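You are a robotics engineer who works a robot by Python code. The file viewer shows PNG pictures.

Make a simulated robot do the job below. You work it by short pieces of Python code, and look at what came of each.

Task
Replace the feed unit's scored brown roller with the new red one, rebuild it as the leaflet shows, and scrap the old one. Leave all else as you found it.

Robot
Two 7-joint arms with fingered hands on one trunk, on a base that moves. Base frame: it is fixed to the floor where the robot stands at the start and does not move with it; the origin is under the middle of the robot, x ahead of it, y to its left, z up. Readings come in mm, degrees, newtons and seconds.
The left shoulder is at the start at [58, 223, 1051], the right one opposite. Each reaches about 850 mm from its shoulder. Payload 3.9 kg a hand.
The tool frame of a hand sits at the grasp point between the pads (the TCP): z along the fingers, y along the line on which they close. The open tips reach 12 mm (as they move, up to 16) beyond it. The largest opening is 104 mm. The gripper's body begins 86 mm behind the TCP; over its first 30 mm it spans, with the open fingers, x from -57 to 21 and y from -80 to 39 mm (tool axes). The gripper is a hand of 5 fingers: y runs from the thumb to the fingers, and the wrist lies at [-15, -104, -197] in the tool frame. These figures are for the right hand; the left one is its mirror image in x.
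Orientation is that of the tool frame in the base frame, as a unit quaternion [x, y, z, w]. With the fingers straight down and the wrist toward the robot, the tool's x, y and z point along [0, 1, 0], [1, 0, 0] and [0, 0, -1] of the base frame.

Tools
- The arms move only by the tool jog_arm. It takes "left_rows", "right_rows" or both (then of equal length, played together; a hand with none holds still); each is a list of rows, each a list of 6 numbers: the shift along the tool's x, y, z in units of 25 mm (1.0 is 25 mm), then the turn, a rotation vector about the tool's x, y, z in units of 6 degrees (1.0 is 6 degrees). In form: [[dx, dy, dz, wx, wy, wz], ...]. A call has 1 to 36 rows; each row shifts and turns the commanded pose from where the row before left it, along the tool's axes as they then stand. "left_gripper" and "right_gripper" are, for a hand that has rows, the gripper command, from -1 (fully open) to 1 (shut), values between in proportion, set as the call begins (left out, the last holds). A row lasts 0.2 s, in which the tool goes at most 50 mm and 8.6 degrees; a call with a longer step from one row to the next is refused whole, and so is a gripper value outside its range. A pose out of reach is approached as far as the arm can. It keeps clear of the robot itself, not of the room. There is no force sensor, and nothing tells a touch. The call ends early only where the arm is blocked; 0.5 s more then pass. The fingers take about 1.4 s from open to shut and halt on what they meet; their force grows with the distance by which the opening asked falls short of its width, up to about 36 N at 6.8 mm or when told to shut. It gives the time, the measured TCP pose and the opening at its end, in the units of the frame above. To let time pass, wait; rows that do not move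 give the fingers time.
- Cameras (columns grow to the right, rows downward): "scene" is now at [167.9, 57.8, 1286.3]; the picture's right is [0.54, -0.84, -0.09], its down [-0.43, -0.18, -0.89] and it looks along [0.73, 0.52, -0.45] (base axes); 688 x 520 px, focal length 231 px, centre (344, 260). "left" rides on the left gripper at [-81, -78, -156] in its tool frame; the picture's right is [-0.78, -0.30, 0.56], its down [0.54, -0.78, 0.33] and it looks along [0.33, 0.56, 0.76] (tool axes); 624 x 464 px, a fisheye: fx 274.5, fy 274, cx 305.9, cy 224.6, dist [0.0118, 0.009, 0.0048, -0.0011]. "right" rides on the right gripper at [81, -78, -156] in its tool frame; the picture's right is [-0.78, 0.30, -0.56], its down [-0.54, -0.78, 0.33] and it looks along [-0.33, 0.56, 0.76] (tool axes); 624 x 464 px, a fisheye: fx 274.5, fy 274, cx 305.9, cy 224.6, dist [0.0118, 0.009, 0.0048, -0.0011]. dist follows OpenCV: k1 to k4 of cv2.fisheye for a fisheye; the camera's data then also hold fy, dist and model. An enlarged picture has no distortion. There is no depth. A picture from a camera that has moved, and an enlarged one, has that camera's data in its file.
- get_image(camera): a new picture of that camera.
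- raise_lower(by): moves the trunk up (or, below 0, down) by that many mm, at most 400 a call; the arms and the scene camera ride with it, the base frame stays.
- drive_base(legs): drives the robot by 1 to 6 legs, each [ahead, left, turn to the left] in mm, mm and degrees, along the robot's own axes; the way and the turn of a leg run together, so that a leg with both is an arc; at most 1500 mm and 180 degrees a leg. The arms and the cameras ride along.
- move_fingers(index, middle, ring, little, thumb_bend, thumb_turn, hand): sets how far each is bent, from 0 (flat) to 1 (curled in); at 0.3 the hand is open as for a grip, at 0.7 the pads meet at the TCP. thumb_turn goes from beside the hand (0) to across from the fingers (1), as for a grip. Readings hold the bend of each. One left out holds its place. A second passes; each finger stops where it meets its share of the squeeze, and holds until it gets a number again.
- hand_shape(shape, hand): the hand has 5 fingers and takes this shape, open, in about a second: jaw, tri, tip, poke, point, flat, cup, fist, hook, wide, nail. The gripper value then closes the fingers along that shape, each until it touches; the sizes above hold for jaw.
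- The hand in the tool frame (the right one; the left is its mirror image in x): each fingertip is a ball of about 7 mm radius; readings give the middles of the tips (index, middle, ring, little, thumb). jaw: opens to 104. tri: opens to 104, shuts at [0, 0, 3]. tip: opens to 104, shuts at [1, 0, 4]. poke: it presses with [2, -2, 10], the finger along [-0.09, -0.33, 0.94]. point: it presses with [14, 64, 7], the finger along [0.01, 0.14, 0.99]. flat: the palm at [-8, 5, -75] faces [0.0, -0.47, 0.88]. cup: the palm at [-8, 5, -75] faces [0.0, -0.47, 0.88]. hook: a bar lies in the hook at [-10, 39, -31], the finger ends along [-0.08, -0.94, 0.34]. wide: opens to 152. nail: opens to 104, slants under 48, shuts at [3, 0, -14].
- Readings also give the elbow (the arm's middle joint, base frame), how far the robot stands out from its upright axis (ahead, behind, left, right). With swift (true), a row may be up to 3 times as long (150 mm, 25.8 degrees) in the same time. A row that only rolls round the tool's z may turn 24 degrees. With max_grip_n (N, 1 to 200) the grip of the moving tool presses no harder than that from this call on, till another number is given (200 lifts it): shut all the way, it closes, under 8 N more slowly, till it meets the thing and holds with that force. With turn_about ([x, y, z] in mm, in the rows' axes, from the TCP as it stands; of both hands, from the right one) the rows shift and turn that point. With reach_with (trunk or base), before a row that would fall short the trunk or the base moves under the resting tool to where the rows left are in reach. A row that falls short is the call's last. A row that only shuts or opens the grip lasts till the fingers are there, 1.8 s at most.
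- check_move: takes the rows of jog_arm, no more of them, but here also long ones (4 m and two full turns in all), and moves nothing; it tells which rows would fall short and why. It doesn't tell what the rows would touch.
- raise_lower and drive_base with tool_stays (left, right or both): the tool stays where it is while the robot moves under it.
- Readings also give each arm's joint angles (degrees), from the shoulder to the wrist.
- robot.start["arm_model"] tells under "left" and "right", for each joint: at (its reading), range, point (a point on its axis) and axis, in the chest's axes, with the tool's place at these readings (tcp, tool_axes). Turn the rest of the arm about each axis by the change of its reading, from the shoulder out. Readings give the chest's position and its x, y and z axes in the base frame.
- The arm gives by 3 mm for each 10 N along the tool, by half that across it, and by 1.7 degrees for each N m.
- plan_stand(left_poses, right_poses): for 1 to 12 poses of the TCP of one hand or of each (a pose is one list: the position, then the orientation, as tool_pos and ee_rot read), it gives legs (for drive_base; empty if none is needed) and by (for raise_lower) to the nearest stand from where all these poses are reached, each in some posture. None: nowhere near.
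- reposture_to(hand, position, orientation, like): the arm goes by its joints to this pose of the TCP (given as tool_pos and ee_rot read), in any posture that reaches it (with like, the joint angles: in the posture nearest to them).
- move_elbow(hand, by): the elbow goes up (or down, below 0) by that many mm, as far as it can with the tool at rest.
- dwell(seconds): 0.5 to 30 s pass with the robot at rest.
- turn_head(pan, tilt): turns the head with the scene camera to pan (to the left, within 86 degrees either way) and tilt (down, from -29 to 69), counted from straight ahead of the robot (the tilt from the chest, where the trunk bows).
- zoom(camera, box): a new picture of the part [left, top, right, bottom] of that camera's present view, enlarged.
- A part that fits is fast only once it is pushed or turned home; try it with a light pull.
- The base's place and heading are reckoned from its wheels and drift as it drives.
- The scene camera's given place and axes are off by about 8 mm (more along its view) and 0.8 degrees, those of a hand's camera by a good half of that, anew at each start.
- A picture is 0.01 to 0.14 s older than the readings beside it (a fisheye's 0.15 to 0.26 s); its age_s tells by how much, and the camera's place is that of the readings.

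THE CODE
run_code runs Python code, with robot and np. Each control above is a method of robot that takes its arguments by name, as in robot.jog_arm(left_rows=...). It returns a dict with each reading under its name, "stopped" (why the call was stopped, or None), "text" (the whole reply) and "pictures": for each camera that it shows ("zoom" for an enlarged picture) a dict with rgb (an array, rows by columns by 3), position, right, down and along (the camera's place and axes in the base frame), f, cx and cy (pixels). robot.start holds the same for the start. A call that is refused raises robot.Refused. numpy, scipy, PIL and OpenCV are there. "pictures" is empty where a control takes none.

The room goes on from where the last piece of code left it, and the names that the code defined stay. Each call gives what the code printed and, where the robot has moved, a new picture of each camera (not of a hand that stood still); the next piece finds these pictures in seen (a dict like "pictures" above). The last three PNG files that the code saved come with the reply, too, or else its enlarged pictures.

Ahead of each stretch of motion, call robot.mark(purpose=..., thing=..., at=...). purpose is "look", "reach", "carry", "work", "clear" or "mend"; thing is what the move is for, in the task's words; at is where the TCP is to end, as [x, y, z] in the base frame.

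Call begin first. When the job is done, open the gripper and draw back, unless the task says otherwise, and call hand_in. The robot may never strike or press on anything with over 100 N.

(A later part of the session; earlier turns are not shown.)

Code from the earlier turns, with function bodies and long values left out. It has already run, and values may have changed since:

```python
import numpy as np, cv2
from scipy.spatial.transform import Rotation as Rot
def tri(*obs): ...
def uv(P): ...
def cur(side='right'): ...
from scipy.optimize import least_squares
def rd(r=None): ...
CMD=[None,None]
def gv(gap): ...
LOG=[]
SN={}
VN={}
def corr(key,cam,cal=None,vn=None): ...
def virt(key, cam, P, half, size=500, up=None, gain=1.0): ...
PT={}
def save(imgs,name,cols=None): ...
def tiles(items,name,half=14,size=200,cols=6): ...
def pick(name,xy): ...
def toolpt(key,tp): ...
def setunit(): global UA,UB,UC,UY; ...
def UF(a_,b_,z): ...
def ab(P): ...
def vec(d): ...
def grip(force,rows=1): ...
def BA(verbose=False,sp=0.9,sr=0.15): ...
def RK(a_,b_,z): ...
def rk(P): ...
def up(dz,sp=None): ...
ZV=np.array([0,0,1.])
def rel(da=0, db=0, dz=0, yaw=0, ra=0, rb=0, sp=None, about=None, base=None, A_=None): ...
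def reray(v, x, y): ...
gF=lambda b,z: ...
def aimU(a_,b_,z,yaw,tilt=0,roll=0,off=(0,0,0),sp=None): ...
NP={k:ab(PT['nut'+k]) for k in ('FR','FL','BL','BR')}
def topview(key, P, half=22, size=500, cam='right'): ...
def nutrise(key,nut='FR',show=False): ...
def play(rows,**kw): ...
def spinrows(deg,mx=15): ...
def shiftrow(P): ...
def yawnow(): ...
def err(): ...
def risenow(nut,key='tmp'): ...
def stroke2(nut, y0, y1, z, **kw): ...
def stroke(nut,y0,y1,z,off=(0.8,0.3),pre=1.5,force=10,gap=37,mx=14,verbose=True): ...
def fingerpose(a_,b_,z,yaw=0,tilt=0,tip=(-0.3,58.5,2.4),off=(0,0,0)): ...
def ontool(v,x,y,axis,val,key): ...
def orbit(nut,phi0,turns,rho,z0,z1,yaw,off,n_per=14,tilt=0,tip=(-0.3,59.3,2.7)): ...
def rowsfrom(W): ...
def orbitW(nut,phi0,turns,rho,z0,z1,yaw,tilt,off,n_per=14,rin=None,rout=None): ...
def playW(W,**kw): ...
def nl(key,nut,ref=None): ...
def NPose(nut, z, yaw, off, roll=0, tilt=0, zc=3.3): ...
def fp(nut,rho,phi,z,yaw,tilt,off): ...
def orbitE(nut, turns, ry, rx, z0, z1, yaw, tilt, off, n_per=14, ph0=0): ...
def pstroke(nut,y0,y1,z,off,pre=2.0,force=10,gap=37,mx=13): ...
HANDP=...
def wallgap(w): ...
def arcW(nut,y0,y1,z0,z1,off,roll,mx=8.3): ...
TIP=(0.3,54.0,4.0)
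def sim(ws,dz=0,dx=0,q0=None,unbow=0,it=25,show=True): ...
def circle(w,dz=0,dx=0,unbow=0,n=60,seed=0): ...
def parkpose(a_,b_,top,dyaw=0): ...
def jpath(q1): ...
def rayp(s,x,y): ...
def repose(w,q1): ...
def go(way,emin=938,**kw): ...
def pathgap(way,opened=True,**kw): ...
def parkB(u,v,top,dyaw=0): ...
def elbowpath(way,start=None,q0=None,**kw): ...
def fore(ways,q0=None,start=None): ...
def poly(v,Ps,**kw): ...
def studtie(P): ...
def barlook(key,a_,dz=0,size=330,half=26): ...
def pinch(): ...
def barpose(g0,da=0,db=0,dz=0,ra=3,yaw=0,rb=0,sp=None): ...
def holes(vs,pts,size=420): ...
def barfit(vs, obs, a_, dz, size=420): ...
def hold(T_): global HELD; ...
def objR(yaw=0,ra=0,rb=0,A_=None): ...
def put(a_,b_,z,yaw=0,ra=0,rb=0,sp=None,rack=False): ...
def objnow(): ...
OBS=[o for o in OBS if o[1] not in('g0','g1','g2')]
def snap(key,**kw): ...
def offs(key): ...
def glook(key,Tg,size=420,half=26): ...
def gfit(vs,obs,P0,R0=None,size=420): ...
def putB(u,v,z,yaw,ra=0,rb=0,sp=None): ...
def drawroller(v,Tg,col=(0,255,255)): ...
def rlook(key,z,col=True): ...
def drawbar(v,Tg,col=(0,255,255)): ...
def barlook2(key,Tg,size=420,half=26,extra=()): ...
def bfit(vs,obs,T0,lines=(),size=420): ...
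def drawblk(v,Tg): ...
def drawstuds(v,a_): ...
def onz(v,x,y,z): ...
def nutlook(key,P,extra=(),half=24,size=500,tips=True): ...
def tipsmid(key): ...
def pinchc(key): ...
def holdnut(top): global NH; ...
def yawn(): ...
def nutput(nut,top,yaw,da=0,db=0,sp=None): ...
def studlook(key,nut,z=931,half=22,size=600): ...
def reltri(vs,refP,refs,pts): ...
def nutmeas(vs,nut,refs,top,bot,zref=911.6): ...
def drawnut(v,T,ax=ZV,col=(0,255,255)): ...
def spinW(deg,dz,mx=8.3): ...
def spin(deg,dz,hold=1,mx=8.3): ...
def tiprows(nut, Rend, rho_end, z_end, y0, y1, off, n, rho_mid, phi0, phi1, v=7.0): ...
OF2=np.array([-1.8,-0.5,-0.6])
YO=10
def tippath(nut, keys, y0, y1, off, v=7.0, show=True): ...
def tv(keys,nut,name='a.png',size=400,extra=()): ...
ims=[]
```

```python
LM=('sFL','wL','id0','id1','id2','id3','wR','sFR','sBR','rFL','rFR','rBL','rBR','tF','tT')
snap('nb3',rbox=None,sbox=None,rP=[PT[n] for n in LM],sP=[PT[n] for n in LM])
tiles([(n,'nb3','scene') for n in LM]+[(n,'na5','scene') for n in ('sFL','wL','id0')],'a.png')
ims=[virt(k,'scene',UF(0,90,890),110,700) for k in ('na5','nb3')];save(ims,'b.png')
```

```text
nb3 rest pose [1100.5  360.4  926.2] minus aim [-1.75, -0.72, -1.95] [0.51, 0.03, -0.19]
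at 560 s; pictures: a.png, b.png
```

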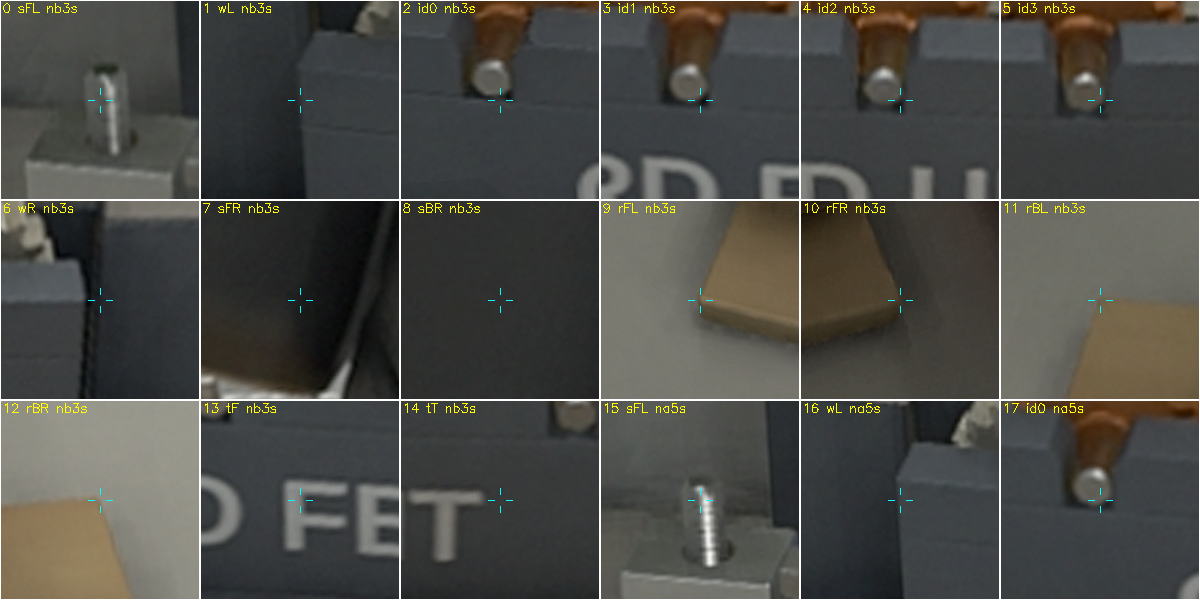

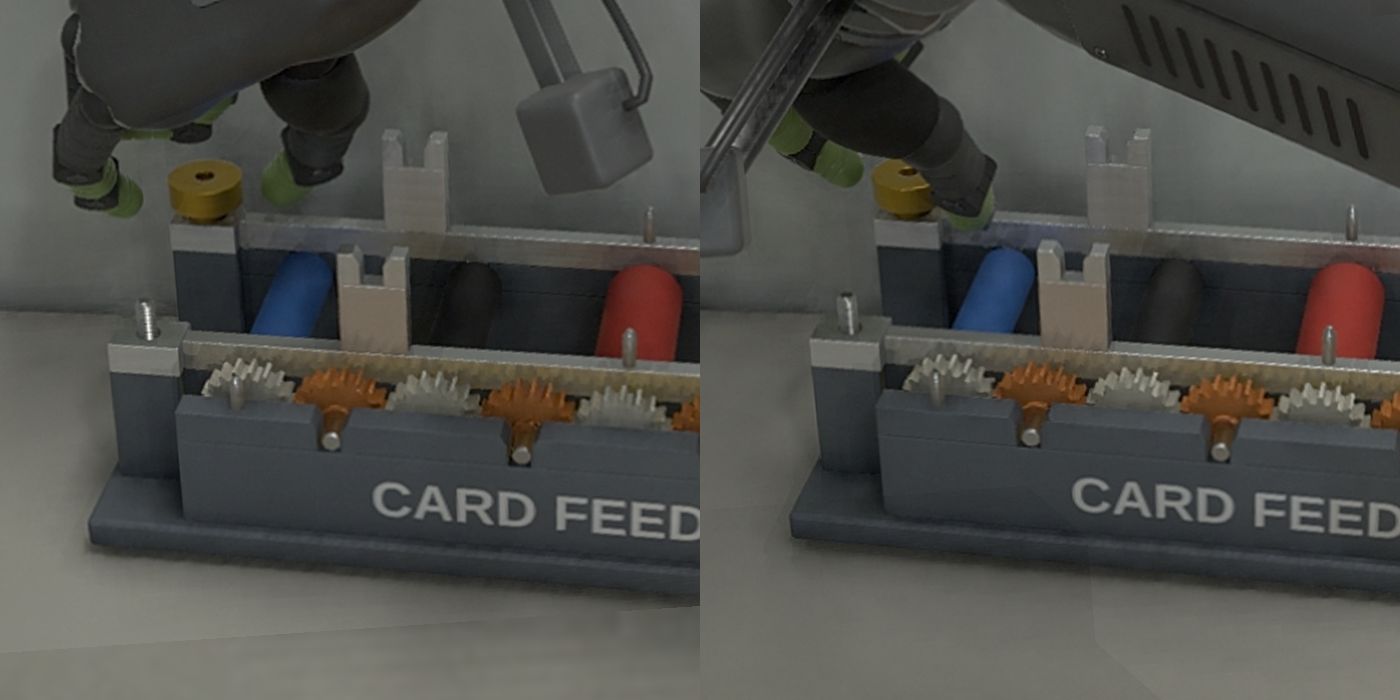

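```python
UNITN=['nutFL','nutBL','nutFR','nutBR','ghL','ghR','pinF','pinB','id0','id1','id2','id3','wL','wR','tF','tT','sFR','sFL','sBR','sBL']
ULM={n:ab(PT[n]).copy() for n in UNITN};U0=(UC.copy(),UA.copy(),UB.copy(),UY)
_BA0=BA
def moveunit(da,db,dy):
    global UC,UA,UB,UY
    UC=UC+UA*da+UB*db;Rz=Rot.from_rotvec(ZV*np.radians(dy));UA=Rz.apply(UA);UB=Rz.apply(UB);UY=UY+dy
    for n in UNITN:PT[n]=UF(*ULM[n])
def reg(keys,free=0.0,sp=1.2,sr=0.2,apply=True):
    keys=[keys] if isinstance(keys,str) else keys
    O=[o for o in OBS if o[1] in keys];vk=sorted({(o[1],o[2]) for o in O})
    def f(x,det=False):
        vn={k:x[3+6*i:9+6*i] for i,k in enumerate(vk)};Rz=Rot.from_rotvec(ZV*np.radians(x[2])).as_matrix();res=[];E=[]
        for n,key,cam,d in O:
            o,Rc=corr(key,cam,None,vn);P=PT[n]
            if n in ULM:P=UC+UA*x[0]+UB*x[1]+Rz@(P-UC)
            e=np.cross(Rc@d,P-o);res.append(e/(0.12+0.00035*np.linalg.norm(P-o)));E.append((n,key,cam[0],round(float(np.linalg.norm(e)),2)))
        if det:return E
        for k in vk:res+=[vn[k][:3]/(sp if k[1]=='right' else .6),vn[k][3:]/(sr if k[1]=='right' else .09)]
        res.append(x[:3]/(np.array([1,1,.4])*max(free,1e-4)));return np.concatenate(res)
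    s=least_squares(f,np.zeros(3+6*len(vk)),loss='soft_l1',f_scale=2,x_scale='jac')
    print('cost',round(s.cost,1),'unit',s.x[:3].round(2).tolist(),'worst',sorted(f(s.x,True),key=lambda t:-t[3])[:3],{k:s.x[3+6*i:9+6*i].round(2).tolist() for i,k in enumerate(vk)})
    if apply:
        for i,k in enumerate(vk):VN[k]=s.x[3+6*i:9+6*i].copy()
        if free:moveunit(*s.x[:3]);print('unit now vs first',((UC-U0[0])@U0[1]).round(2),((UC-U0[0])@U0[2]).round(2),round(UY-U0[3],2))
def BA(*a,**k):raise Exception('use reg')
tiles([(n,'nb3','scene') for n in ('sFL','wL','id0','id1','id2','id3','wR','rFL','rFR','rBL','rBR','tF','tT')]+[(n,'nb3','right') for n in ('sFL','wL','id0','nutBL')]+[('wL','h0','scene')],'a.png',half=10,size=230)
old=[o for o in OBS if o[0] in('wL','wR','tF','tT')];print([(o[0],o[1],o[2]) for o in old][-30:])
```

```text
[('wL', 'm0', 'right'), ('tF', 'm0', 'right'), ('wL', 'm1', 'right'), ('tF', 'm1', 'right'), ('wR', 'd0', 'right'), ('wR', 'e0', 'right'), ('wL', 'g0', 'right'), ('wR', 'g0', 'right'), ('tF', 'g0', 'right'), ('wL', 'ra0', 'right'), ('wR', 'ra0', 'right'), ('wL', 'rb1', 'right'), ('wR', 'rb1', 'right'), ('wL', 'fa0', 'right'), ('tF', 'fa0', 'right'), ('wL', 'fa3', 'right'), ('wR', 'fa3', 'right'), ('tF', 'fa3', 'right'), ('wL', 'fa3', 'scene'), ('wR', 'fa3', 'scene'), ('wL', 'ba0', 'right'), ('wR', 'ba0', 'right'), ('wL', 'ba4', 'right'), ('tF', 'ba4', 'right'), ('wL', 'ba5', 'right'), ('wL', 'ba6', 'right'), ('wR', 'ba6', 'right'), ('wL', 'ba6', 'scene'), ('wR', 'ba6', 'scene'), ('wL', 'na0', 'right')]
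at 560 s; pictures: a.png
```

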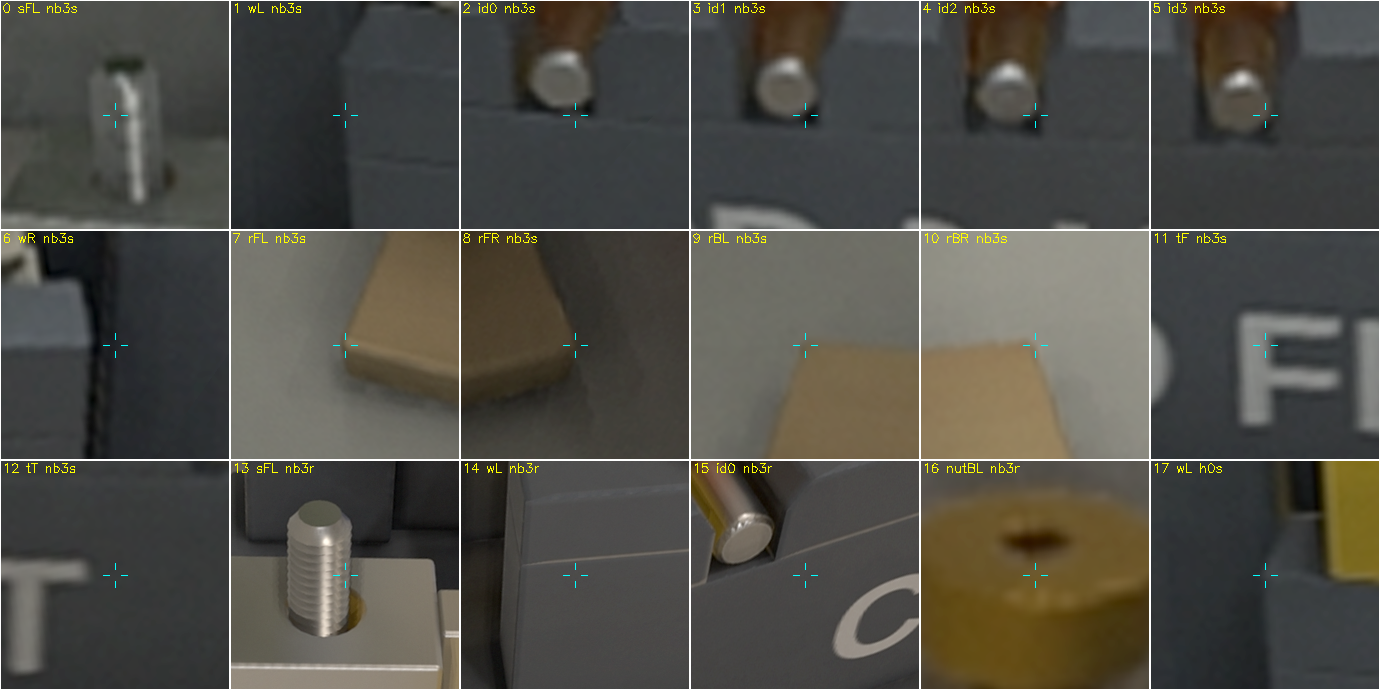

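```python
pick('a.png',[(124,65),(346,71),(561,81),(786,89),(1007,94),(1241,100),(90,348),(344,345),(576,344),(806,344),(1034,344),(1240,314),(87,563),(320,514),(746,541)])
reg('nb3',free=10);offs('nb3');print(pinchc('nb3'))
tiles([(n,'nb3','scene') for n in ('sFL','wL','id0','wR','nutBL','rFL')]+[(n,'nb3','right') for n in ('sFL','wL','id0','nutBL')],'a.png',half=10,size=230)
print('centre',uv(UC),UY,'BL stud',uv(UF(38,144.5,0)),'BR',uv(UF(38,-144.5,0)))
```

```text
cost 8.2 unit [3.54, 0.27, -1.72] worst [('id3', 'nb3', 's', 0.65), ('id0', 'nb3', 's', 0.58), ('wL', 'nb3', 's', 0.54)] {('nb3', 'right'): [0.74, -0.22, -0.75, -0.17, -0.09, 0.22], ('nb3', 'scene'): [0.07, -0.07, -0.06, 0.02, 0.01, -0.01]}
unit now vs first 3.54 0.27 -1.72
nb3 true [ 31.6 145.8 925.4] true-aim [-1.05, -1.29, -2.71] rot [0.32, 0.04, 0.04]
[ 33.  145.2 922.5]
centre [1058.2  216.9    0. ] -4.481969200325423 BL stud [1107.4  358.     0. ] BR [1084.8   69.9    0. ]
at 560 s; pictures: a.png
```

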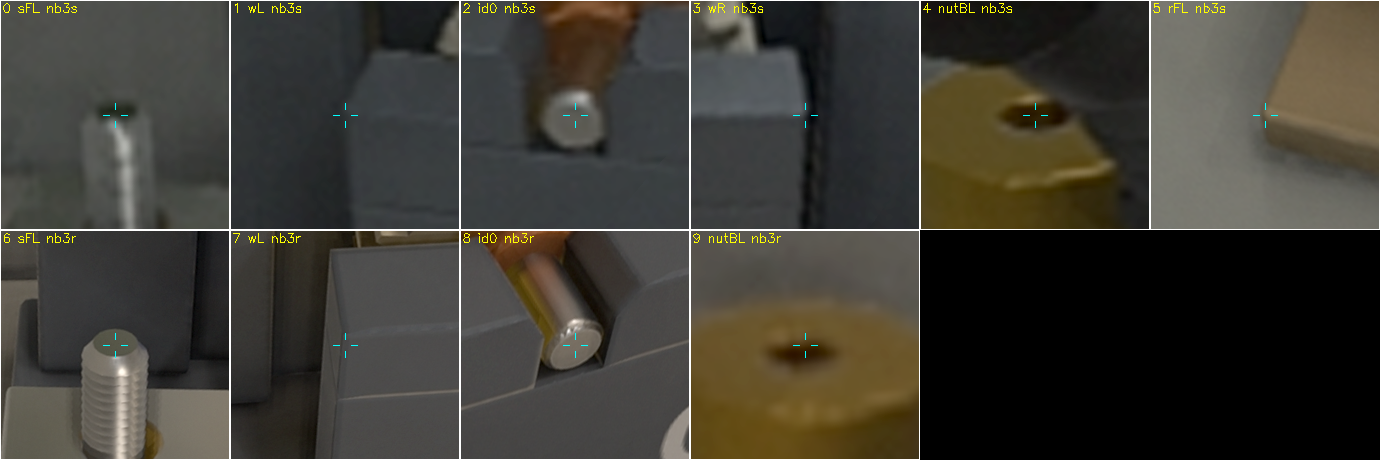

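```python
off=np.array([-1.2,-1.0,-2.4])
print('now',wallgap((CMD[0],CMD[1])),yawn(),ab(CMD[0]+CMD[1]@np.array([0,0,3.3])))
W=[NPose('BL',925.8,y,off+np.array([da,0,0]),-35) for y,da in ((75,2.5),(88,0),(100,0))]
pathgap(W,opened=False)
print(HANDP)
for w in W:print(ab(w[0]+w[1]@np.array([0,26,4])).round(),ab(w[0]+w[1]@np.array([0,-27,3])).round())
```

```text
now 6.6 64.72057727642007 [ 34.3 146.3 925.4]
wall gaps [7, 7, 8, 9, 12, 14, 16, 17] camera to left wall 140
[[ -58.   30.  -38.]
 [   8.   52.  -33.]
 [  -8.   52.  -33.]
 [   8.   43.  -11.]
 [  -8.   43.  -11.]
 [ -18.   45.  -50.]
 [ -35.   42.  -48.]
 [  12.  -48.  -15.]
 [ -12.  -48.  -15.]
 [ -58.  -40. -110.]
 [ -58.   30. -100.]
 [   0.   36.    3.]]
[ 44. 170. 924.] [ 30. 119. 925.]
[ 41. 171. 924.] [ 38. 118. 925.]
[ 35. 171. 924.] [ 44. 119. 925.]
at 560 s; pictures: none, as the robot has not moved
```

```python
robot.mark(purpose='mend',thing='back-left brass thumb nut',at=[float(x) for x in W[-1][0]])
go(W,step=14,hold=2)
snap('nb4',rbox=None,sbox=None,rP=[PT[n] for n in ('sFL','wL','id0','nutBL')],sP=[PT[n] for n in LM])
tiles([(n,'nb4','scene') for n in ('sFL','id0','id2','wR','rFL','rBR')]+[(n,'nb4','right') for n in ('sFL','wL','id0','nutBL','pinF','pinB')],'a.png',half=10,size=230)
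```

```text
elbow low [ 802.   38. 1042.] leaflet 999.0 end q [ 95.  53. -70.  53.  88. -53. -62.] ikerr 0.0
t 561.7 uvz [1104.   357.3  926.2] gap 38.3 q [ 95.  54. -71.  55.  88. -52. -61.] elbow [ 803.   33. 1041.]
 bend [0.55, 0.93, 0.95, 0.96, 0.55, 1.0] tips [[0.2, 25.8, 4.5], [-9.7, -3.6, -47.9], [-26.0, -7.0, -55.4], [-36.1, -7.6, -62.0], [0.0, -27.1, 2.6]]
 err uvz [-2.81, -1.41, -1.4] rot(u,v,z) [0.34, -0.09, 0.33]
nb4 rest pose [1104.7  357.9  925.6] minus aim [-2.02, -0.84, -2.0] [0.4, -0.04, 0.11]
at 562 s; pictures: scene, right, a.png
```

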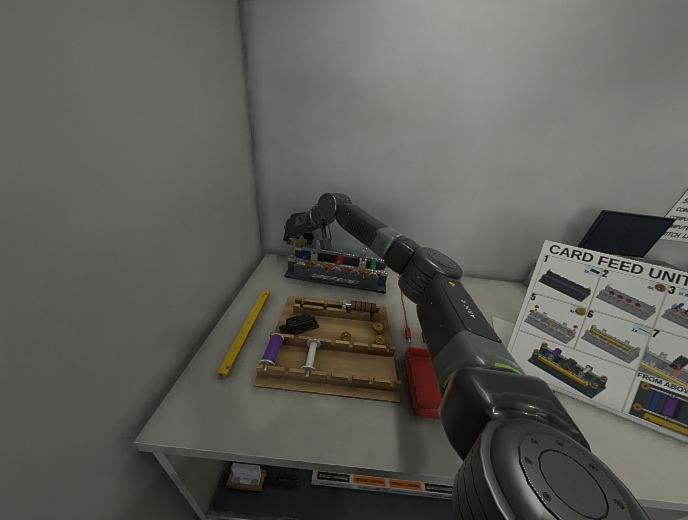

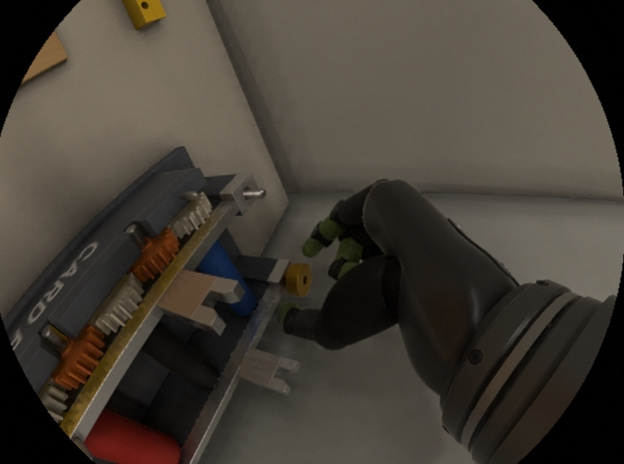

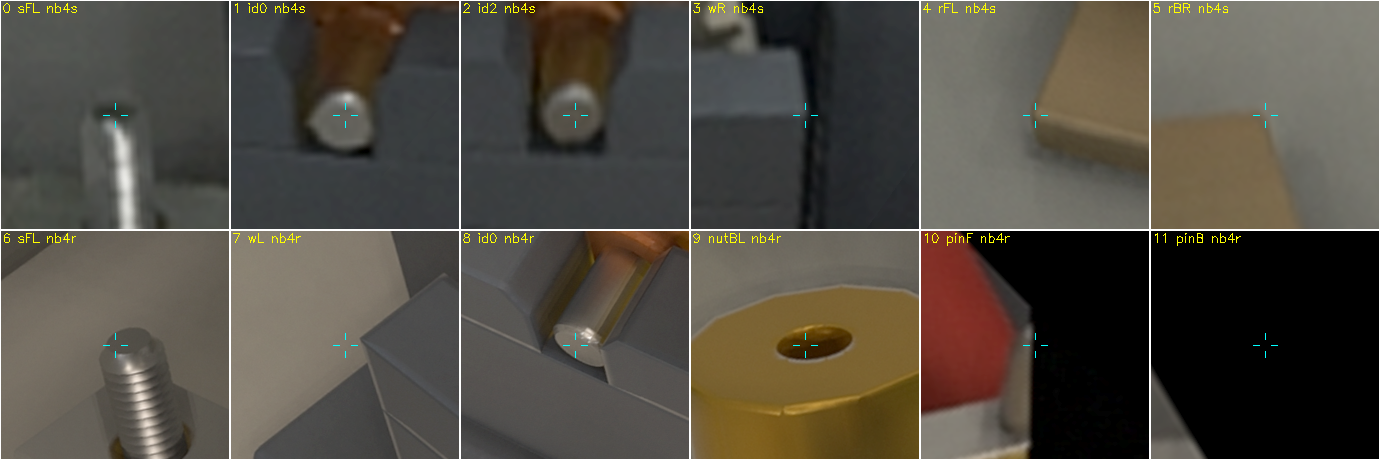

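```python
ULM['nutBL'][2]=926.4;PT['nutBL']=UF(*ULM['nutBL'])
pick('a.png',[(115,110),(342,120),(572,115),(804,114),(1037,111),(1262,114),(128,336),(361,340),(579,345),(815,344)])
reg('nb4');offs('nb4');print('pinch centre',pinchc('nb4'),'tips',[ab(toolpt('nb4',SN['nb4']['tips'][k])).round(1) for k in (0,4)])
```

```text
cost 14.1 unit [-0.0, -0.0, -0.0] worst [('id0', 'nb4', 'r', 0.69), ('id0', 'nb4', 's', 0.54), ('wL', 'nb4', 'r', 0.43)] {('nb4', 'right'): [-1.12, 0.3, -0.15, -0.14, -0.03, 0.09], ('nb4', 'scene'): [-0.32, -0.09, 0.12, -0.01, 0.0, -0.01]}
nb4 true [ 34.4 144.8 925.4] true-aim [-2.92, -0.37, -2.16] rot [0.26, 0.0, 0.2]
pinch centre [ 36.  145.1 922.6] tips [array([ 32.2, 170.6, 921.8]), array([ 40.7, 118.4, 923.2])]
at 562 s; pictures: none, as the robot has not moved
```

```python
off=np.array([-2.9,-0.7,-2.4])
w0=NPose('BL',925.6,100,off,-35)
robot.mark(purpose='work',thing='back-left brass thumb nut',at=[float(x) for x in NPose('BL',925.6,82,off,-35)[0]])
playW([w0],right_gripper=gv(30));grip(14);print(err())
W=arcW('BL',100,82,925.6,925.6,off,-35,mx=6.5);print([wallgap(w) for w in W])
playW(W+[W[-1]]);rd();p,Rm=cur();print(err(),'rot',vec(np.degrees(Rot.from_matrix(Rm@CMD[1].T).as_rotvec())).round(2))
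snap('nb5',rbox=None,sbox=None,rP=[PT[n] for n in ('sFL','wL','id0','nutBL')],sP=[PT[n] for n in ('sFL','id0','wR','nutBL','rBL')])
tv(['nb4','nb5'],'BL',size=600)
```

```text
t 563.4 uvz [1106.3  357.1  927.1] gap 23.1 q [ 95.  54. -71.  55.  88. -52. -62.] elbow [ 803.   34. 1042.]
 bend [0.62, 0.97, 0.99, 1.0, 0.61, 1.0] tips [[0.0, 17.1, 2.9], [-8.8, -3.8, -53.2], [-25.1, -7.4, -62.1], [-35.6, -8.3, -67.1], [1.2, -15.7, 1.2]]
[-2.1 -1.3 -0.3]
[np.float64(12.9), np.float64(9.9), np.float64(7.2), np.float64(5.9)]
t 564.7 uvz [1105.7  360.2  925.5] gap 22.3 q [ 97.  53. -76.  61.  68. -52. -29.] elbow [ 802.   38. 1048.]
 bend [0.65, 1.0, 1.0, 1.0, 0.62, 1.0] tips [[1.3, 15.4, 3.3], [-9.0, -2.5, -59.2], [-24.8, -4.8, -66.4], [-37.1, -5.5, -70.6], [-2.5, -18.5, 1.8]]
[-2.9  1.1 -1.9] rot [0.6 0.3 0.1]
nb5 rest pose [1105.2  359.6  926.7] minus aim [-3.26, 0.71, -0.71] [0.77, 0.25, -0.02]
at 565 s; pictures: scene, right, a.png
```

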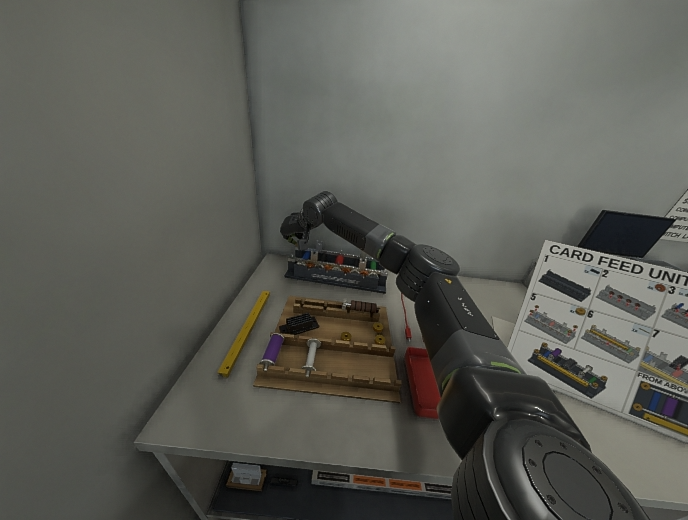

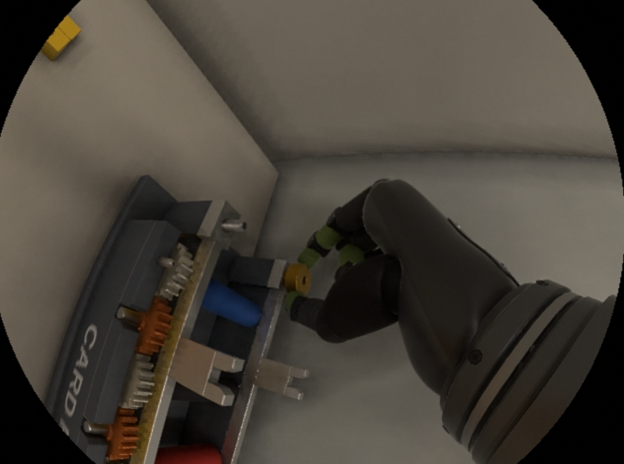

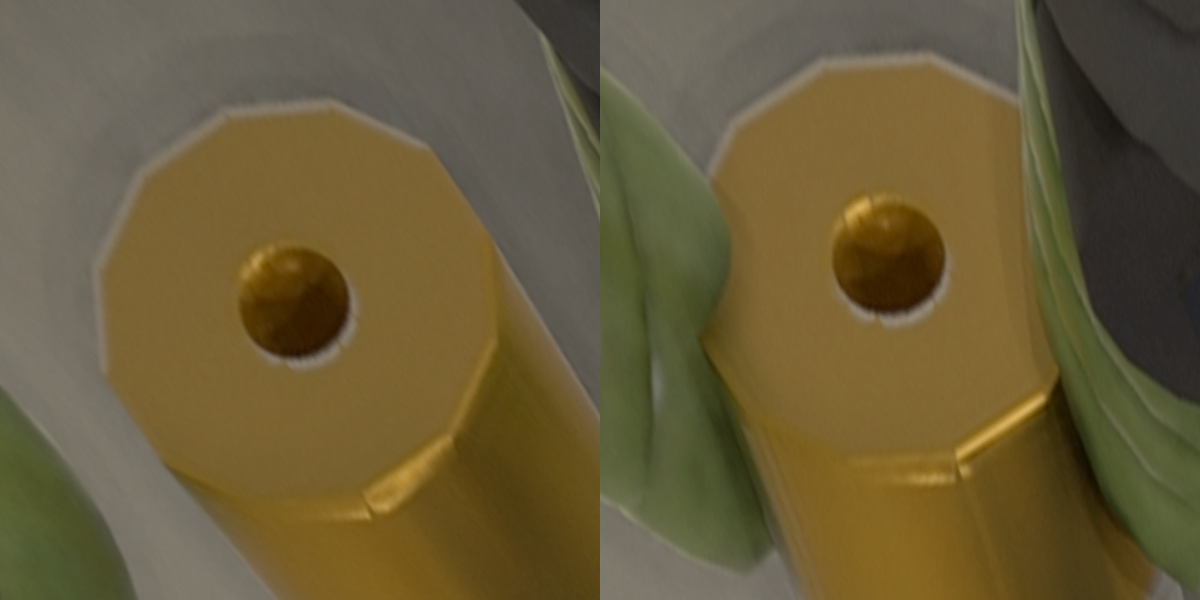

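```python
import linecache
ks=sorted([k for k in linecache.cache if k.startswith('code')],key=lambda s:int(s[4:]));print(ks[0],ks[-1])
out=''
for k in ks:
    s=''.join(linecache.cache[k][2])
    if any(("'na%d'"%i) in s for i in range(7)) and int(k[4:])<224:
        out+='#### '+k+'\n'+'\n'.join(l for l in s.split('\n') if not l.startswith('    ') and not l.startswith('def '))+'\n'
print(out[-14000:])
```

```text
code0 code237
#### code209
nb=ab(B(961,428,865.2));NP['kBL']=np.array(nb);print(nb)
OFF=np.array([-3.0,0,-1.3])
hov=NPose('kBL',884,90,OFF,-35)
robot.mark(purpose='reach',thing='back left thumb nut',at=list(NPose('kBL',865,90,OFF,-35)[0]))
wm=NPose('kBL',968,75,(-25,40,0),-30)
fore([[up(20,8),up(45),wm],[NPose('kBL',930,90,OFF,-35),hov]])
go([up(20,8),rel(-6,0,46),wm],rstep=8,step=40)
r=upd(robot.hand_shape(shape='tip',hand='right'))
go([NPose('kBL',935,88,OFF+[0,8,0],-35)+(14,),hov+(14,)],gap=38,hold=2)
vs=nutlook('na0',UF(*NP['kBL'])+ZV*4,[PT['rBL'],PT['sFL'],PT['wL'],PT['sBL']],half=36,size=600)
tiles([(n,'na0','right') for n in ('wL','sFL','sBL','rBL')],'b.png',cols=4,size=200,half=10)
#### code210
pick('b.png',[(106,97),(310,99),(510,99),(706,90)]);BA();d,_=offs('na0')
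n1,n2=onz(vs[0],321,321,865.2),onz(vs[1],312,320,865.2);print(n1,n2,tipsmid('na0'),pinchc('na0'))
nt=(n1+n2)/2;dl=nt+[0,0,-3.8]-pinchc('na0');print(dl)
assert abs(dl[0])<5 and abs(dl[1])<5 and -25<dl[2]<-12
go([rel(dl[0],dl[1],dl[2]*0.4,sp=7),rel(dl[0],dl[1],dl[2],sp=7)])
grip(10);print(err())
holdnut(nt)
robot.mark(purpose='carry',thing='back left thumb nut',at=list(nutput('BL',929.4,108)[0]))
go([up(14,7),nutput('BL',935,94,-125,52),nutput('BL',958,102,-50,20),nutput('BL',955,108,-3,0,sp=16),nutput('BL',942.5,108,0,0,sp=6)],hold=2)
vs=studlook('na1','BL',927)
#### code211
for n in ('FL','FR','BL','BR'):NP[n]=np.r_[ab(PT['s'+n])[:2],926.4]
print({n:NP[n] for n in ('FL','FR','BL','BR')})
t,b_=nutmeas(vs,'BL',[(321,460),(312.5,476)],[(279,133),(312,141)],[(312.5,314),(324,312)])
v2=[virt('na1',c_,UF(*NP['BL'][:2],927),22,600,gain=1.15) for c_ in ('right','scene')]
for v in v2:
save(v2,'a.png')
#### code212
holdnut(t+[0,0,0.6])
go([nutput('BL',938.6,108,0.1,0,sp=1.5),nutput('BL',929.0,108,0.1,0,sp=3)],step=3,hold=2);print(err())
vs=studlook('na2','BL',921)
#### code213
robot.mark(purpose='work',thing='back left thumb nut',at=list(CMD[0]))
spin(-74,-1.6)
snap('na3',rbox=None,sbox=None,rP=[UF(*NP['BL'][:2],919)],sP=[UF(*NP['BL'][:2],915)])
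save([virt(k,'right',UF(*NP['BL'][:2],919),22,450,gain=1.3) for k in ('c0','c4','na3')],'a.png',3)
#### code215
playW(W+[fp('BL',14,YO,925.5,YO,6,OF2)],right_gripper=gv(97));rd()
W=orbitE('BL',-4,13.9,11.6,925.5,923.6,YO,6,OF2)
playW(W+[W[-1]]);rd();print(err())
snap('na4',rbox=None,sbox=None,rP=[PT['nutBL']],sP=[UF(*NP['BL'][:2],915)])
save([virt(k,c_,UF(*NP['BL'][:2],919),20,400,gain=1.3) for c_ in ('scene','right') for k in ('c2','c3','na4')],'a.png',3)
#### code216
W=orbitE('BL',-2,13.9,11.6,923.6,923.2,YO,6,OF2,n_per=13)+[fp('BL',19,YO,923.6,YO,6,OF2)]
playW(W)
OFF=np.array([-1.8,-0.6,-1.6])
W=tiprows('BL',PU(0,0,0,38,0,-35)[1],26,923.4,54,26,OF2,7,26,YO,38)
W+=arcW('BL',42,108,926.7,926.7,OFF,-35)
R_=np.array(rowsfrom(W));print(np.linalg.norm(R_[:,:3],axis=1).max()*25,np.linalg.norm(R_[:,3:],axis=1).max()*6)
playW(W+[W[-1]],right_gripper=gv(38));rd();print(err())
nl('na5','BL','c1')
#### code218
playW(W+[W[-1]],right_gripper=gv(38));rd();print(err())
nl('na5','BL','c1')
#### code219
go([rel(1.7,0.6,0)],step=2,quiet=True)
grip(22);print(err())
spin(-45,0,hold=1,mx=6)
snap('na6',rbox=None,sbox=None,rP=[PT['nutBL']],sP=[UF(*NP['BL'][:2],915)])
tv(['na5','na6'],'BL',size=500)
at 565 s; pictures: none, as the robot has not moved
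```

```python
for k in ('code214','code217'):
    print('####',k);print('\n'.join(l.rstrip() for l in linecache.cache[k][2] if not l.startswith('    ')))
print(OF2,YO,TIP)
out=''
for k in ks:
    s=''.join(linecache.cache[k][2])
    if any(("'b%d'"%i) in s for i in range(9)) and int(k[4:])<200:
        out+='#### '+k+'\n'+'\n'.join(l for l in s.split('\n') if not l.startswith('    ') and not l.startswith('def '))+'\n'
print(out[-9000:])
```

```text
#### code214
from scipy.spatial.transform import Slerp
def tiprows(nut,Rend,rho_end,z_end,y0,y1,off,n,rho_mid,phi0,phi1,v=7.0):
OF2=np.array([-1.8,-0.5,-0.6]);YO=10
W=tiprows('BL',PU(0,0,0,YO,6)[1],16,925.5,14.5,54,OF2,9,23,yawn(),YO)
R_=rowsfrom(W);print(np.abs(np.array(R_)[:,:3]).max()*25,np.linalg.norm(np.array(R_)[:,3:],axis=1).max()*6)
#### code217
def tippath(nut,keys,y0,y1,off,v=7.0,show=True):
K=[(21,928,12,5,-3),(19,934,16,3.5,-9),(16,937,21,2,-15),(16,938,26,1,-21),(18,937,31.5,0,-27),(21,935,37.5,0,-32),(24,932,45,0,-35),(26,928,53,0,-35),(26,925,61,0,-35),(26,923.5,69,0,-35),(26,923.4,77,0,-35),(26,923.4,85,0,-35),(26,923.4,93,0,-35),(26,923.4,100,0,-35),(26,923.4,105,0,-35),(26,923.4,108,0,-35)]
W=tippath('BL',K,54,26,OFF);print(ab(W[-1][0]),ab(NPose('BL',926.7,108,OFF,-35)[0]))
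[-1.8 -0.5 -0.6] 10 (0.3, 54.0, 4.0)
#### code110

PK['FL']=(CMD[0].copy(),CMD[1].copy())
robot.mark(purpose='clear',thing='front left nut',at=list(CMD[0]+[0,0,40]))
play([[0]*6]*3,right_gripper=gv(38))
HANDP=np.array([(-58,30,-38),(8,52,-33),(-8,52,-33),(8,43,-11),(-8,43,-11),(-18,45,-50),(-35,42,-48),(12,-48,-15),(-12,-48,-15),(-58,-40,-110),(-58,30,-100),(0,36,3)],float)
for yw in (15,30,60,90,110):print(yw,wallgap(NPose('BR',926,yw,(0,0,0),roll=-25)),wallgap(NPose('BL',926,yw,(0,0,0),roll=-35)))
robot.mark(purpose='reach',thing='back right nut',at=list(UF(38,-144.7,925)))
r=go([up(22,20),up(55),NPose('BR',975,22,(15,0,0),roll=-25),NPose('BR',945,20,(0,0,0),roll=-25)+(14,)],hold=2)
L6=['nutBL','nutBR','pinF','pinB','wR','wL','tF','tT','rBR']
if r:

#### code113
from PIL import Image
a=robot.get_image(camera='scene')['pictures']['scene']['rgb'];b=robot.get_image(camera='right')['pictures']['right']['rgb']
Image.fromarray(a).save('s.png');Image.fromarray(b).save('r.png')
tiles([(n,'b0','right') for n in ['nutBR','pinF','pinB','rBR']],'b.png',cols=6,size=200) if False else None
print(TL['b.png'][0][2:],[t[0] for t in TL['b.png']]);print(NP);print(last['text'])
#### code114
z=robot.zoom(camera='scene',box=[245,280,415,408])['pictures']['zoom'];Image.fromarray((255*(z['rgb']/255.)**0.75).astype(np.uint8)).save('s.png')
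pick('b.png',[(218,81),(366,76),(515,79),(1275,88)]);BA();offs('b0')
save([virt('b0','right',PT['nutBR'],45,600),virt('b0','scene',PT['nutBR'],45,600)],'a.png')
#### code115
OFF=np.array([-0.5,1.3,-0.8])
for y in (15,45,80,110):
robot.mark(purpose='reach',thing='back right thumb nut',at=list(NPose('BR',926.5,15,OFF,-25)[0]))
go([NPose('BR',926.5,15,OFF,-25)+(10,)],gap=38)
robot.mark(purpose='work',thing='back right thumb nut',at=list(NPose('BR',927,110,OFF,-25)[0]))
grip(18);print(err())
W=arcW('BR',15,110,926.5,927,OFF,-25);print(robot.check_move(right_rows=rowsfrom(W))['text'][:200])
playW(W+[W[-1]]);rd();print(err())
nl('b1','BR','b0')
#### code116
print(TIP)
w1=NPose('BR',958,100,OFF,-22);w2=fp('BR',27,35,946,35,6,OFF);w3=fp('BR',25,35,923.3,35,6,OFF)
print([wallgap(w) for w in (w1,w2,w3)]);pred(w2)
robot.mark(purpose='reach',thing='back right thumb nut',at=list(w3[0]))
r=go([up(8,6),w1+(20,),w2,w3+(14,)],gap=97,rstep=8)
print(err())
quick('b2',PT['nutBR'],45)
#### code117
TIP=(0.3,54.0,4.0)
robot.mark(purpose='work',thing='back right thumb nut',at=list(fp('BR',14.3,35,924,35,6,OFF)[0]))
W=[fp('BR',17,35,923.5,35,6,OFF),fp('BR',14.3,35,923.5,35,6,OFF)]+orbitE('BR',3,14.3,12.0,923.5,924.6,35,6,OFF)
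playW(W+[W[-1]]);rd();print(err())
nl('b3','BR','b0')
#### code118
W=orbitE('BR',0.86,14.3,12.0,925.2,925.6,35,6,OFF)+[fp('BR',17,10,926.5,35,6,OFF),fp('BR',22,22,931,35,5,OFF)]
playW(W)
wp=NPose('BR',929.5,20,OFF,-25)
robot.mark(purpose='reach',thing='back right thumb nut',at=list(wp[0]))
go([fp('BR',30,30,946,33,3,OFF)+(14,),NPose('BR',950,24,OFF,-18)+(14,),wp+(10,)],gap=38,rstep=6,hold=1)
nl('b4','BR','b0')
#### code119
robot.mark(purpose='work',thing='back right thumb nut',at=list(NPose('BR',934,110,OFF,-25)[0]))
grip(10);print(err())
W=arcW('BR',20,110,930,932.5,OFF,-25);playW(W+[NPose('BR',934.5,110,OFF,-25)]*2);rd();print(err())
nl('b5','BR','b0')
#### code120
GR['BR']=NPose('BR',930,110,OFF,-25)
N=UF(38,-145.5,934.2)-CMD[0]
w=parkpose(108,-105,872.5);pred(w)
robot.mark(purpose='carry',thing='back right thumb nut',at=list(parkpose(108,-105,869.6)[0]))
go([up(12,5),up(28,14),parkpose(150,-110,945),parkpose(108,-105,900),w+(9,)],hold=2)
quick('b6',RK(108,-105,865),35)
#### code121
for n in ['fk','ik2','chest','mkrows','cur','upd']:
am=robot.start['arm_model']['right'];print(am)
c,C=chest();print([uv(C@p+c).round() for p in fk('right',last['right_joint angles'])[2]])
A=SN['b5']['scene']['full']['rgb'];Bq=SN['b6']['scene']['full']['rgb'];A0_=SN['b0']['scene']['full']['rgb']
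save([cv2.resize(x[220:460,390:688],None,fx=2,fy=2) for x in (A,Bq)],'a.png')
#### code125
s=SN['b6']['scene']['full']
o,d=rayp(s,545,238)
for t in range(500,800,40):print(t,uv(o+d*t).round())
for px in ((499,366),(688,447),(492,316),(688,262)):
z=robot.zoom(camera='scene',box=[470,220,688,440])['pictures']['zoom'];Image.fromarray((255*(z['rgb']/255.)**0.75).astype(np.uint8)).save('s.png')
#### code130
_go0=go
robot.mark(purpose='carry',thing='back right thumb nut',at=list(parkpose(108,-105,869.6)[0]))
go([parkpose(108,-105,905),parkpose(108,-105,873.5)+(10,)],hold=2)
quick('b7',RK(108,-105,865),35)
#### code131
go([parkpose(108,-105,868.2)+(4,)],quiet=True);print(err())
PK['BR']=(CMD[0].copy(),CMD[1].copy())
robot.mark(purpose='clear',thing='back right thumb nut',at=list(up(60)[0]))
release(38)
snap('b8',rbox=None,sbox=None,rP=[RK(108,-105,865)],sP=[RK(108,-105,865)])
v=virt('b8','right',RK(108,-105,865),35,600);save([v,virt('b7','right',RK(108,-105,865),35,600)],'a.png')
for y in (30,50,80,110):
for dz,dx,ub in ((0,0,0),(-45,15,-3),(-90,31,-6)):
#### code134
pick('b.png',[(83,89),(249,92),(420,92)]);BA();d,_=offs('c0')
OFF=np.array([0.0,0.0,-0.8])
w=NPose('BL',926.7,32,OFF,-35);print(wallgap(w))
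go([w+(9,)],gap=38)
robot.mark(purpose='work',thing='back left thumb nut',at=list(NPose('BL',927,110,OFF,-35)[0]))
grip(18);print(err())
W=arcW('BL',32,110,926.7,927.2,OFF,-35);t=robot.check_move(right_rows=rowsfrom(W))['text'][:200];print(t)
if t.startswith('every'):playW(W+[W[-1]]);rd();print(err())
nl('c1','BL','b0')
at 565 s; pictures: none, as the robot has not moved
```

```python
NP['kBR']=ab(RK(107,-105.5,869.8));print(NP['kBR'])
OFF=np.array([-2.0,-0.3,-1.5])
hov=NPose('kBR',888.5,110,OFF,-25)
way=[rel(-1,0,9,sp=7),rel(-8,0,44),aimU(-70,70,972,95,0,-30),NPose('kBR',935,108,OFF,-25),hov+(14,)]
fore([way]);pathgap(way,opened=False)
```

```text
[-224.9 -132.7  869.8]
  low [ 802.   44. 1051.] end [ 604. -259. 1054.] [ 99. 120. -85. 127. 110. -53. -62.] err 0.0
wall gaps [7, 8, 13, 37, 66, 95, 123, 146, 169, 191, 214, 237, 260, 279, 292, 294, 294, 294, 295] camera to left wall 187
at 565 s; pictures: none, as the robot has not moved
```

```python
robot.mark(purpose='clear',thing='back-left brass thumb nut',at=[float(x) for x in way[1][0]])
play([[0]*6]*2,right_gripper=gv(38))
robot.mark(purpose='reach',thing='back-right brass thumb nut',at=[float(x) for x in NPose('kBR',869.3,110,OFF,-25)[0]])
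go(way,hold=2)
P=UF(*NP['kBR'])
snap('nc0',rbox=None,sbox=None,rP=[P,PT['rBR'],PT['rFR'],RK(67,-107,870)],sP=[P]+[PT[n] for n in LM])
vs=[virt('nc0',c_,P+ZV*4,36,600,gain=1.15) for c_ in ('right','scene')];save(vs,'a.png')
tiles([(n,'nc0','scene') for n in ('sFL','nutBL','id0','id2','id3','wR','sFR','sBR','rFL','rBL','rFR','rBR')]+[(n,'nc0','right') for n in ('rFR','rBR','railFR','railBR','wR','sFR')],'b.png',half=10,size=230)
```

```text
elbow low [ 803.   44. 1051.] leaflet 137.0 end q [ 99. 120. -85. 127. 109. -53. -62.] ikerr 0.0
t 570.6 uvz [822.4 101.1 889.2] gap 38.1 q [102. 120. -88. 127. 109. -54. -62.] elbow [ 601. -257. 1048.]
 bend [0.54, 0.93, 0.95, 0.96, 0.54, 1.0] tips [[-0.1, 26.3, 4.5], [-9.0, -3.7, -46.8], [-25.5, -6.6, -56.0], [-36.5, -8.4, -62.5], [-0.6, -26.9, 3.3]]
 err uvz [-1.88, -0.89, -0.49] rot(u,v,z) [0.6, 0.28, -0.02]
nc0 rest pose [822.2 100.4 887.1] minus aim [-2.03, -1.62, -2.63] [0.63, 0.5, -0.13]
at 571 s; pictures: scene, right, a.png, b.png
```

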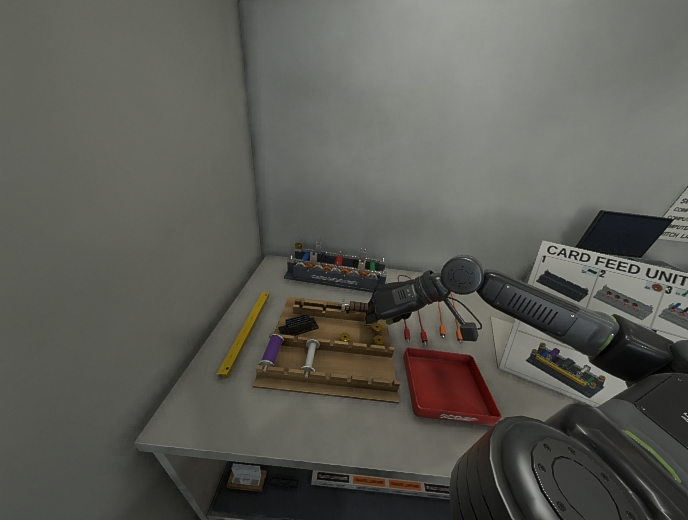

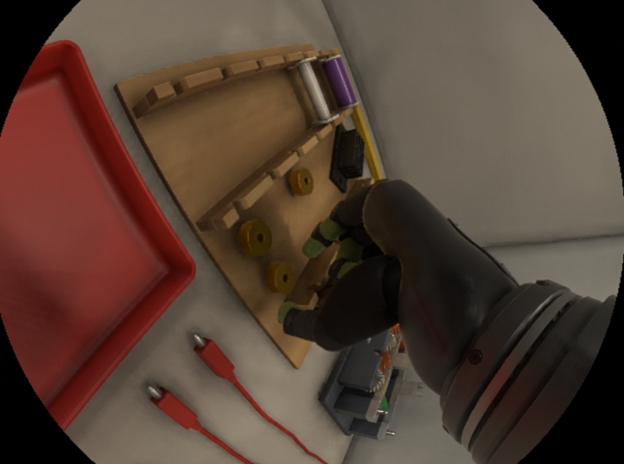

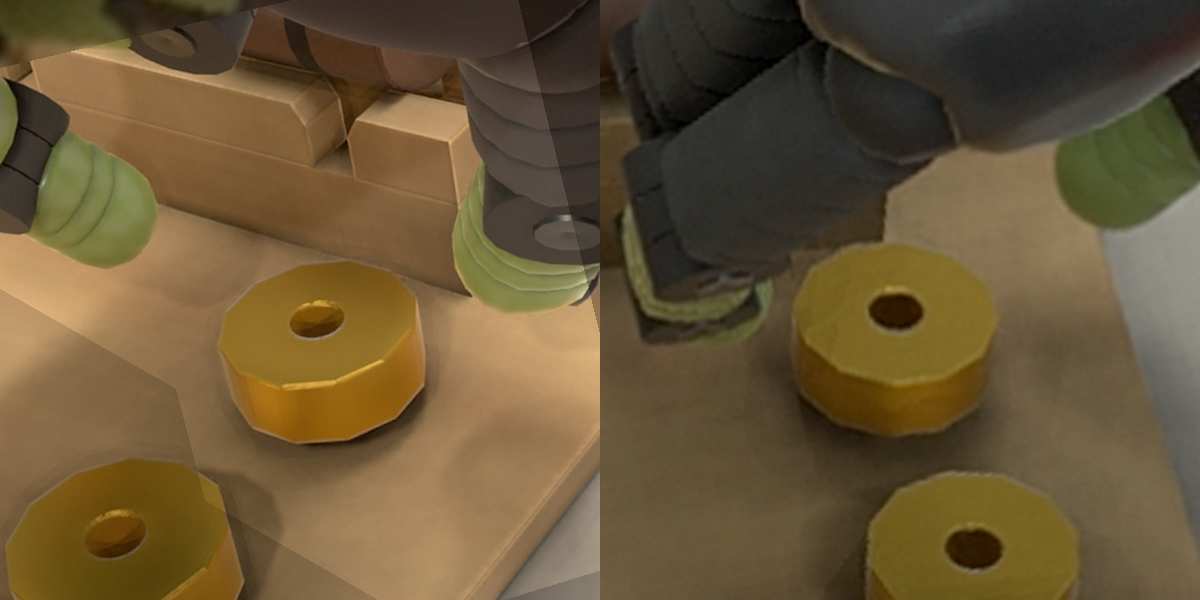

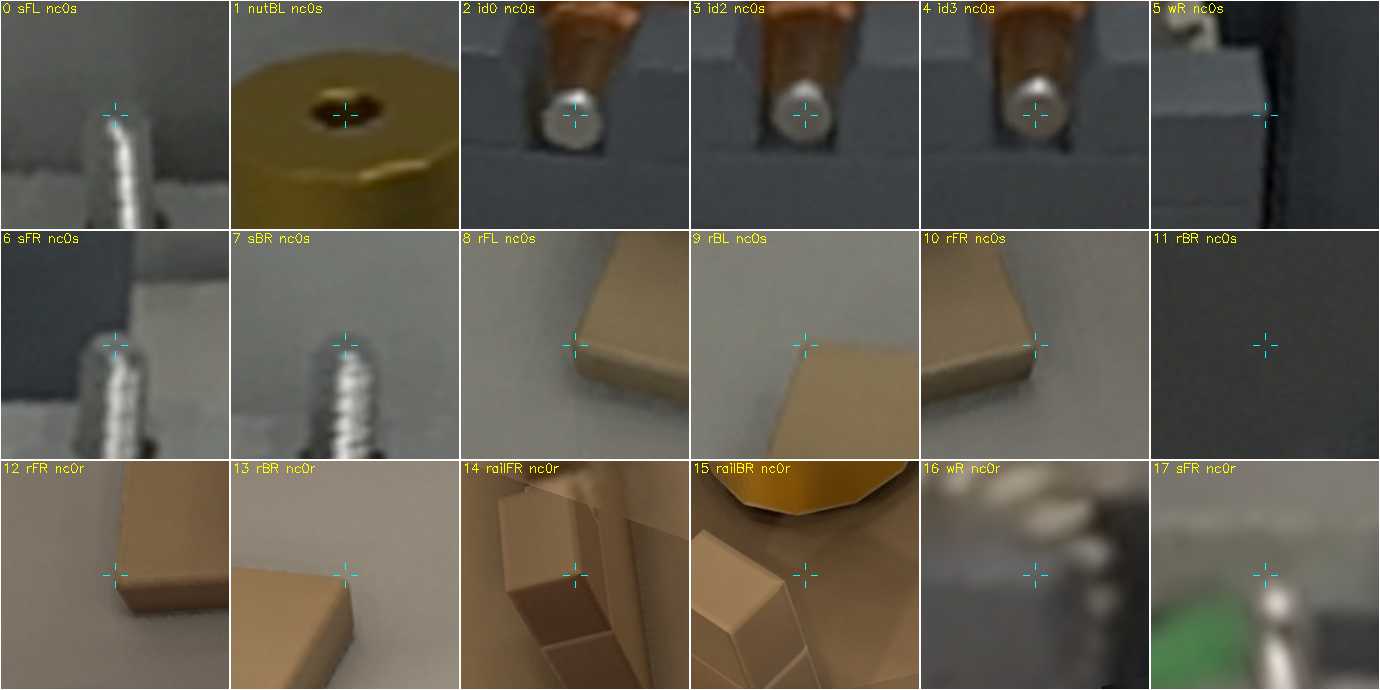

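```python
pick('b.png',[(115,112),(346,111),(573,122),(803,114),(1035,110),(1265,112),(113,340),(344,341),(577,342),(806,343),(1036,343),(118,579),(347,578)])
reg('nc0',free=0.7);d,_=offs('nc0')
n1,n2=onz(vs[0],317,319,869.8),onz(vs[1],295,310,869.8);print(n1,n2,tipsmid('nc0'),pinchc('nc0'))
print('tri',ab(tri((vs[0],317,319),(vs[1],295,310))[0]) if False else '')
o1,d1=reray(vs[0],317,319);o2,d2=reray(vs[1],295,310)
A=sum(np.eye(3)-np.outer(x,x) for x in (d1,d2));print('tri',ab(np.linalg.solve(A,(np.eye(3)-np.outer(d1,d1))@o1+(np.eye(3)-np.outer(d2,d2))@o2)))
f1,f2=onz(vs[0],115,534,869.8),onz(vs[1],373,549,869.8);print('FR',f1,f2,rk(UF(*(f1+f2)/2)))
nt=(n1+n2)/2;dl=nt+[0,0,-3.8]-pinchc('nc0');print(dl)
```

```text
cost 2.9 unit [-0.08, 0.15, 0.04] worst [('id0', 'nc0', 's', 0.77), ('nutBL', 'nc0', 's', 0.28), ('id2', 'nc0', 's', 0.19)] {('nc0', 'right'): [-0.18, 0.06, 0.4, -0.01, 0.01, -0.02], ('nc0', 'scene'): [-0.03, -0.04, -0.06, 0.01, 0.02, 0.0]}
unit now vs first 3.47 0.42 -1.68
nc0 true [-226.3 -134.5  887.5] true-aim [-2.05, -1.65, -2.23] rot [0.59, 0.55, -0.15]
[-223.1 -132.6  869.8] [-222.9 -132.5  869.8] [-224.4 -134.1  884.1] [-225.3 -134.1  884.3]
tri 
tri [-223.3 -132.6  870.1]
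FR [-262.5 -137.   869.8] [-262.5 -137.   869.8] [  69.2 -107.   869.8]
[  2.3   1.6 -18.3]
at 571 s; pictures: none, as the robot has not moved
```

```python
for n in ('FL','FR','BL','BR'):NP[n]=np.r_[ULM['s'+n][:2],926.4]
go([rel(dl[0],dl[1],dl[2]*0.4,sp=7),rel(dl[0],dl[1],dl[2],sp=7)],quiet=True)
grip(10);print(err())
holdnut(nt)
robot.mark(purpose='carry',thing='back-right brass thumb nut',at=[float(x) for x in nutput('BR',929,110)[0]])
go([up(14,7),up(52),nutput('BR',957,110,-195,8),nutput('BR',956,110,-4,0,sp=16),nutput('BR',942.5,110,0,0,sp=6)],hold=2)
vs=studlook('nc1','BR',927)
```

```text
t 573.3 uvz [823.  101.3 870.2] gap 16.4 q [101. 120. -91. 127. 108. -50. -64.] elbow [ 600. -258. 1050.]
 bend [0.64, 0.97, 0.98, 0.99, 0.62, 1.0] tips [[0.0, 14.5, 5.0], [-7.7, -2.9, -52.8], [-25.0, -7.4, -59.3], [-36.0, -7.6, -65.9], [0.3, -18.9, 2.8]]
[-3.5 -2.4 -1.2]
elbow low [ 614. -257. 1048.] leaflet 138.0 end q [103.  81. -76.  51. 116. -80. -95.] ikerr 0.0
t 578.2 uvz [1084.3   68.7  940.3] gap 16.7 q [100.  83. -73.  53. 116. -80. -95.] elbow [ 758. -123. 1057.]
 bend [0.64, 1.0, 1.0, 1.0, 0.62, 1.0] tips [[0.0, 14.5, 5.0], [-8.2, -1.8, -59.3], [-24.7, -5.2, -65.5], [-37.0, -5.5, -70.2], [0.3, -18.9, 2.8]]
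 err uvz [-1.59, -2.65, -3.75] rot(u,v,z) [0.33, -0.04, -0.03]
nc1 rest pose [1083.4   69.4  940.8] minus aim [-2.44, -1.95, -3.3] [0.39, 0.06, -0.2]
at 578 s; pictures: scene, right, a.png
```

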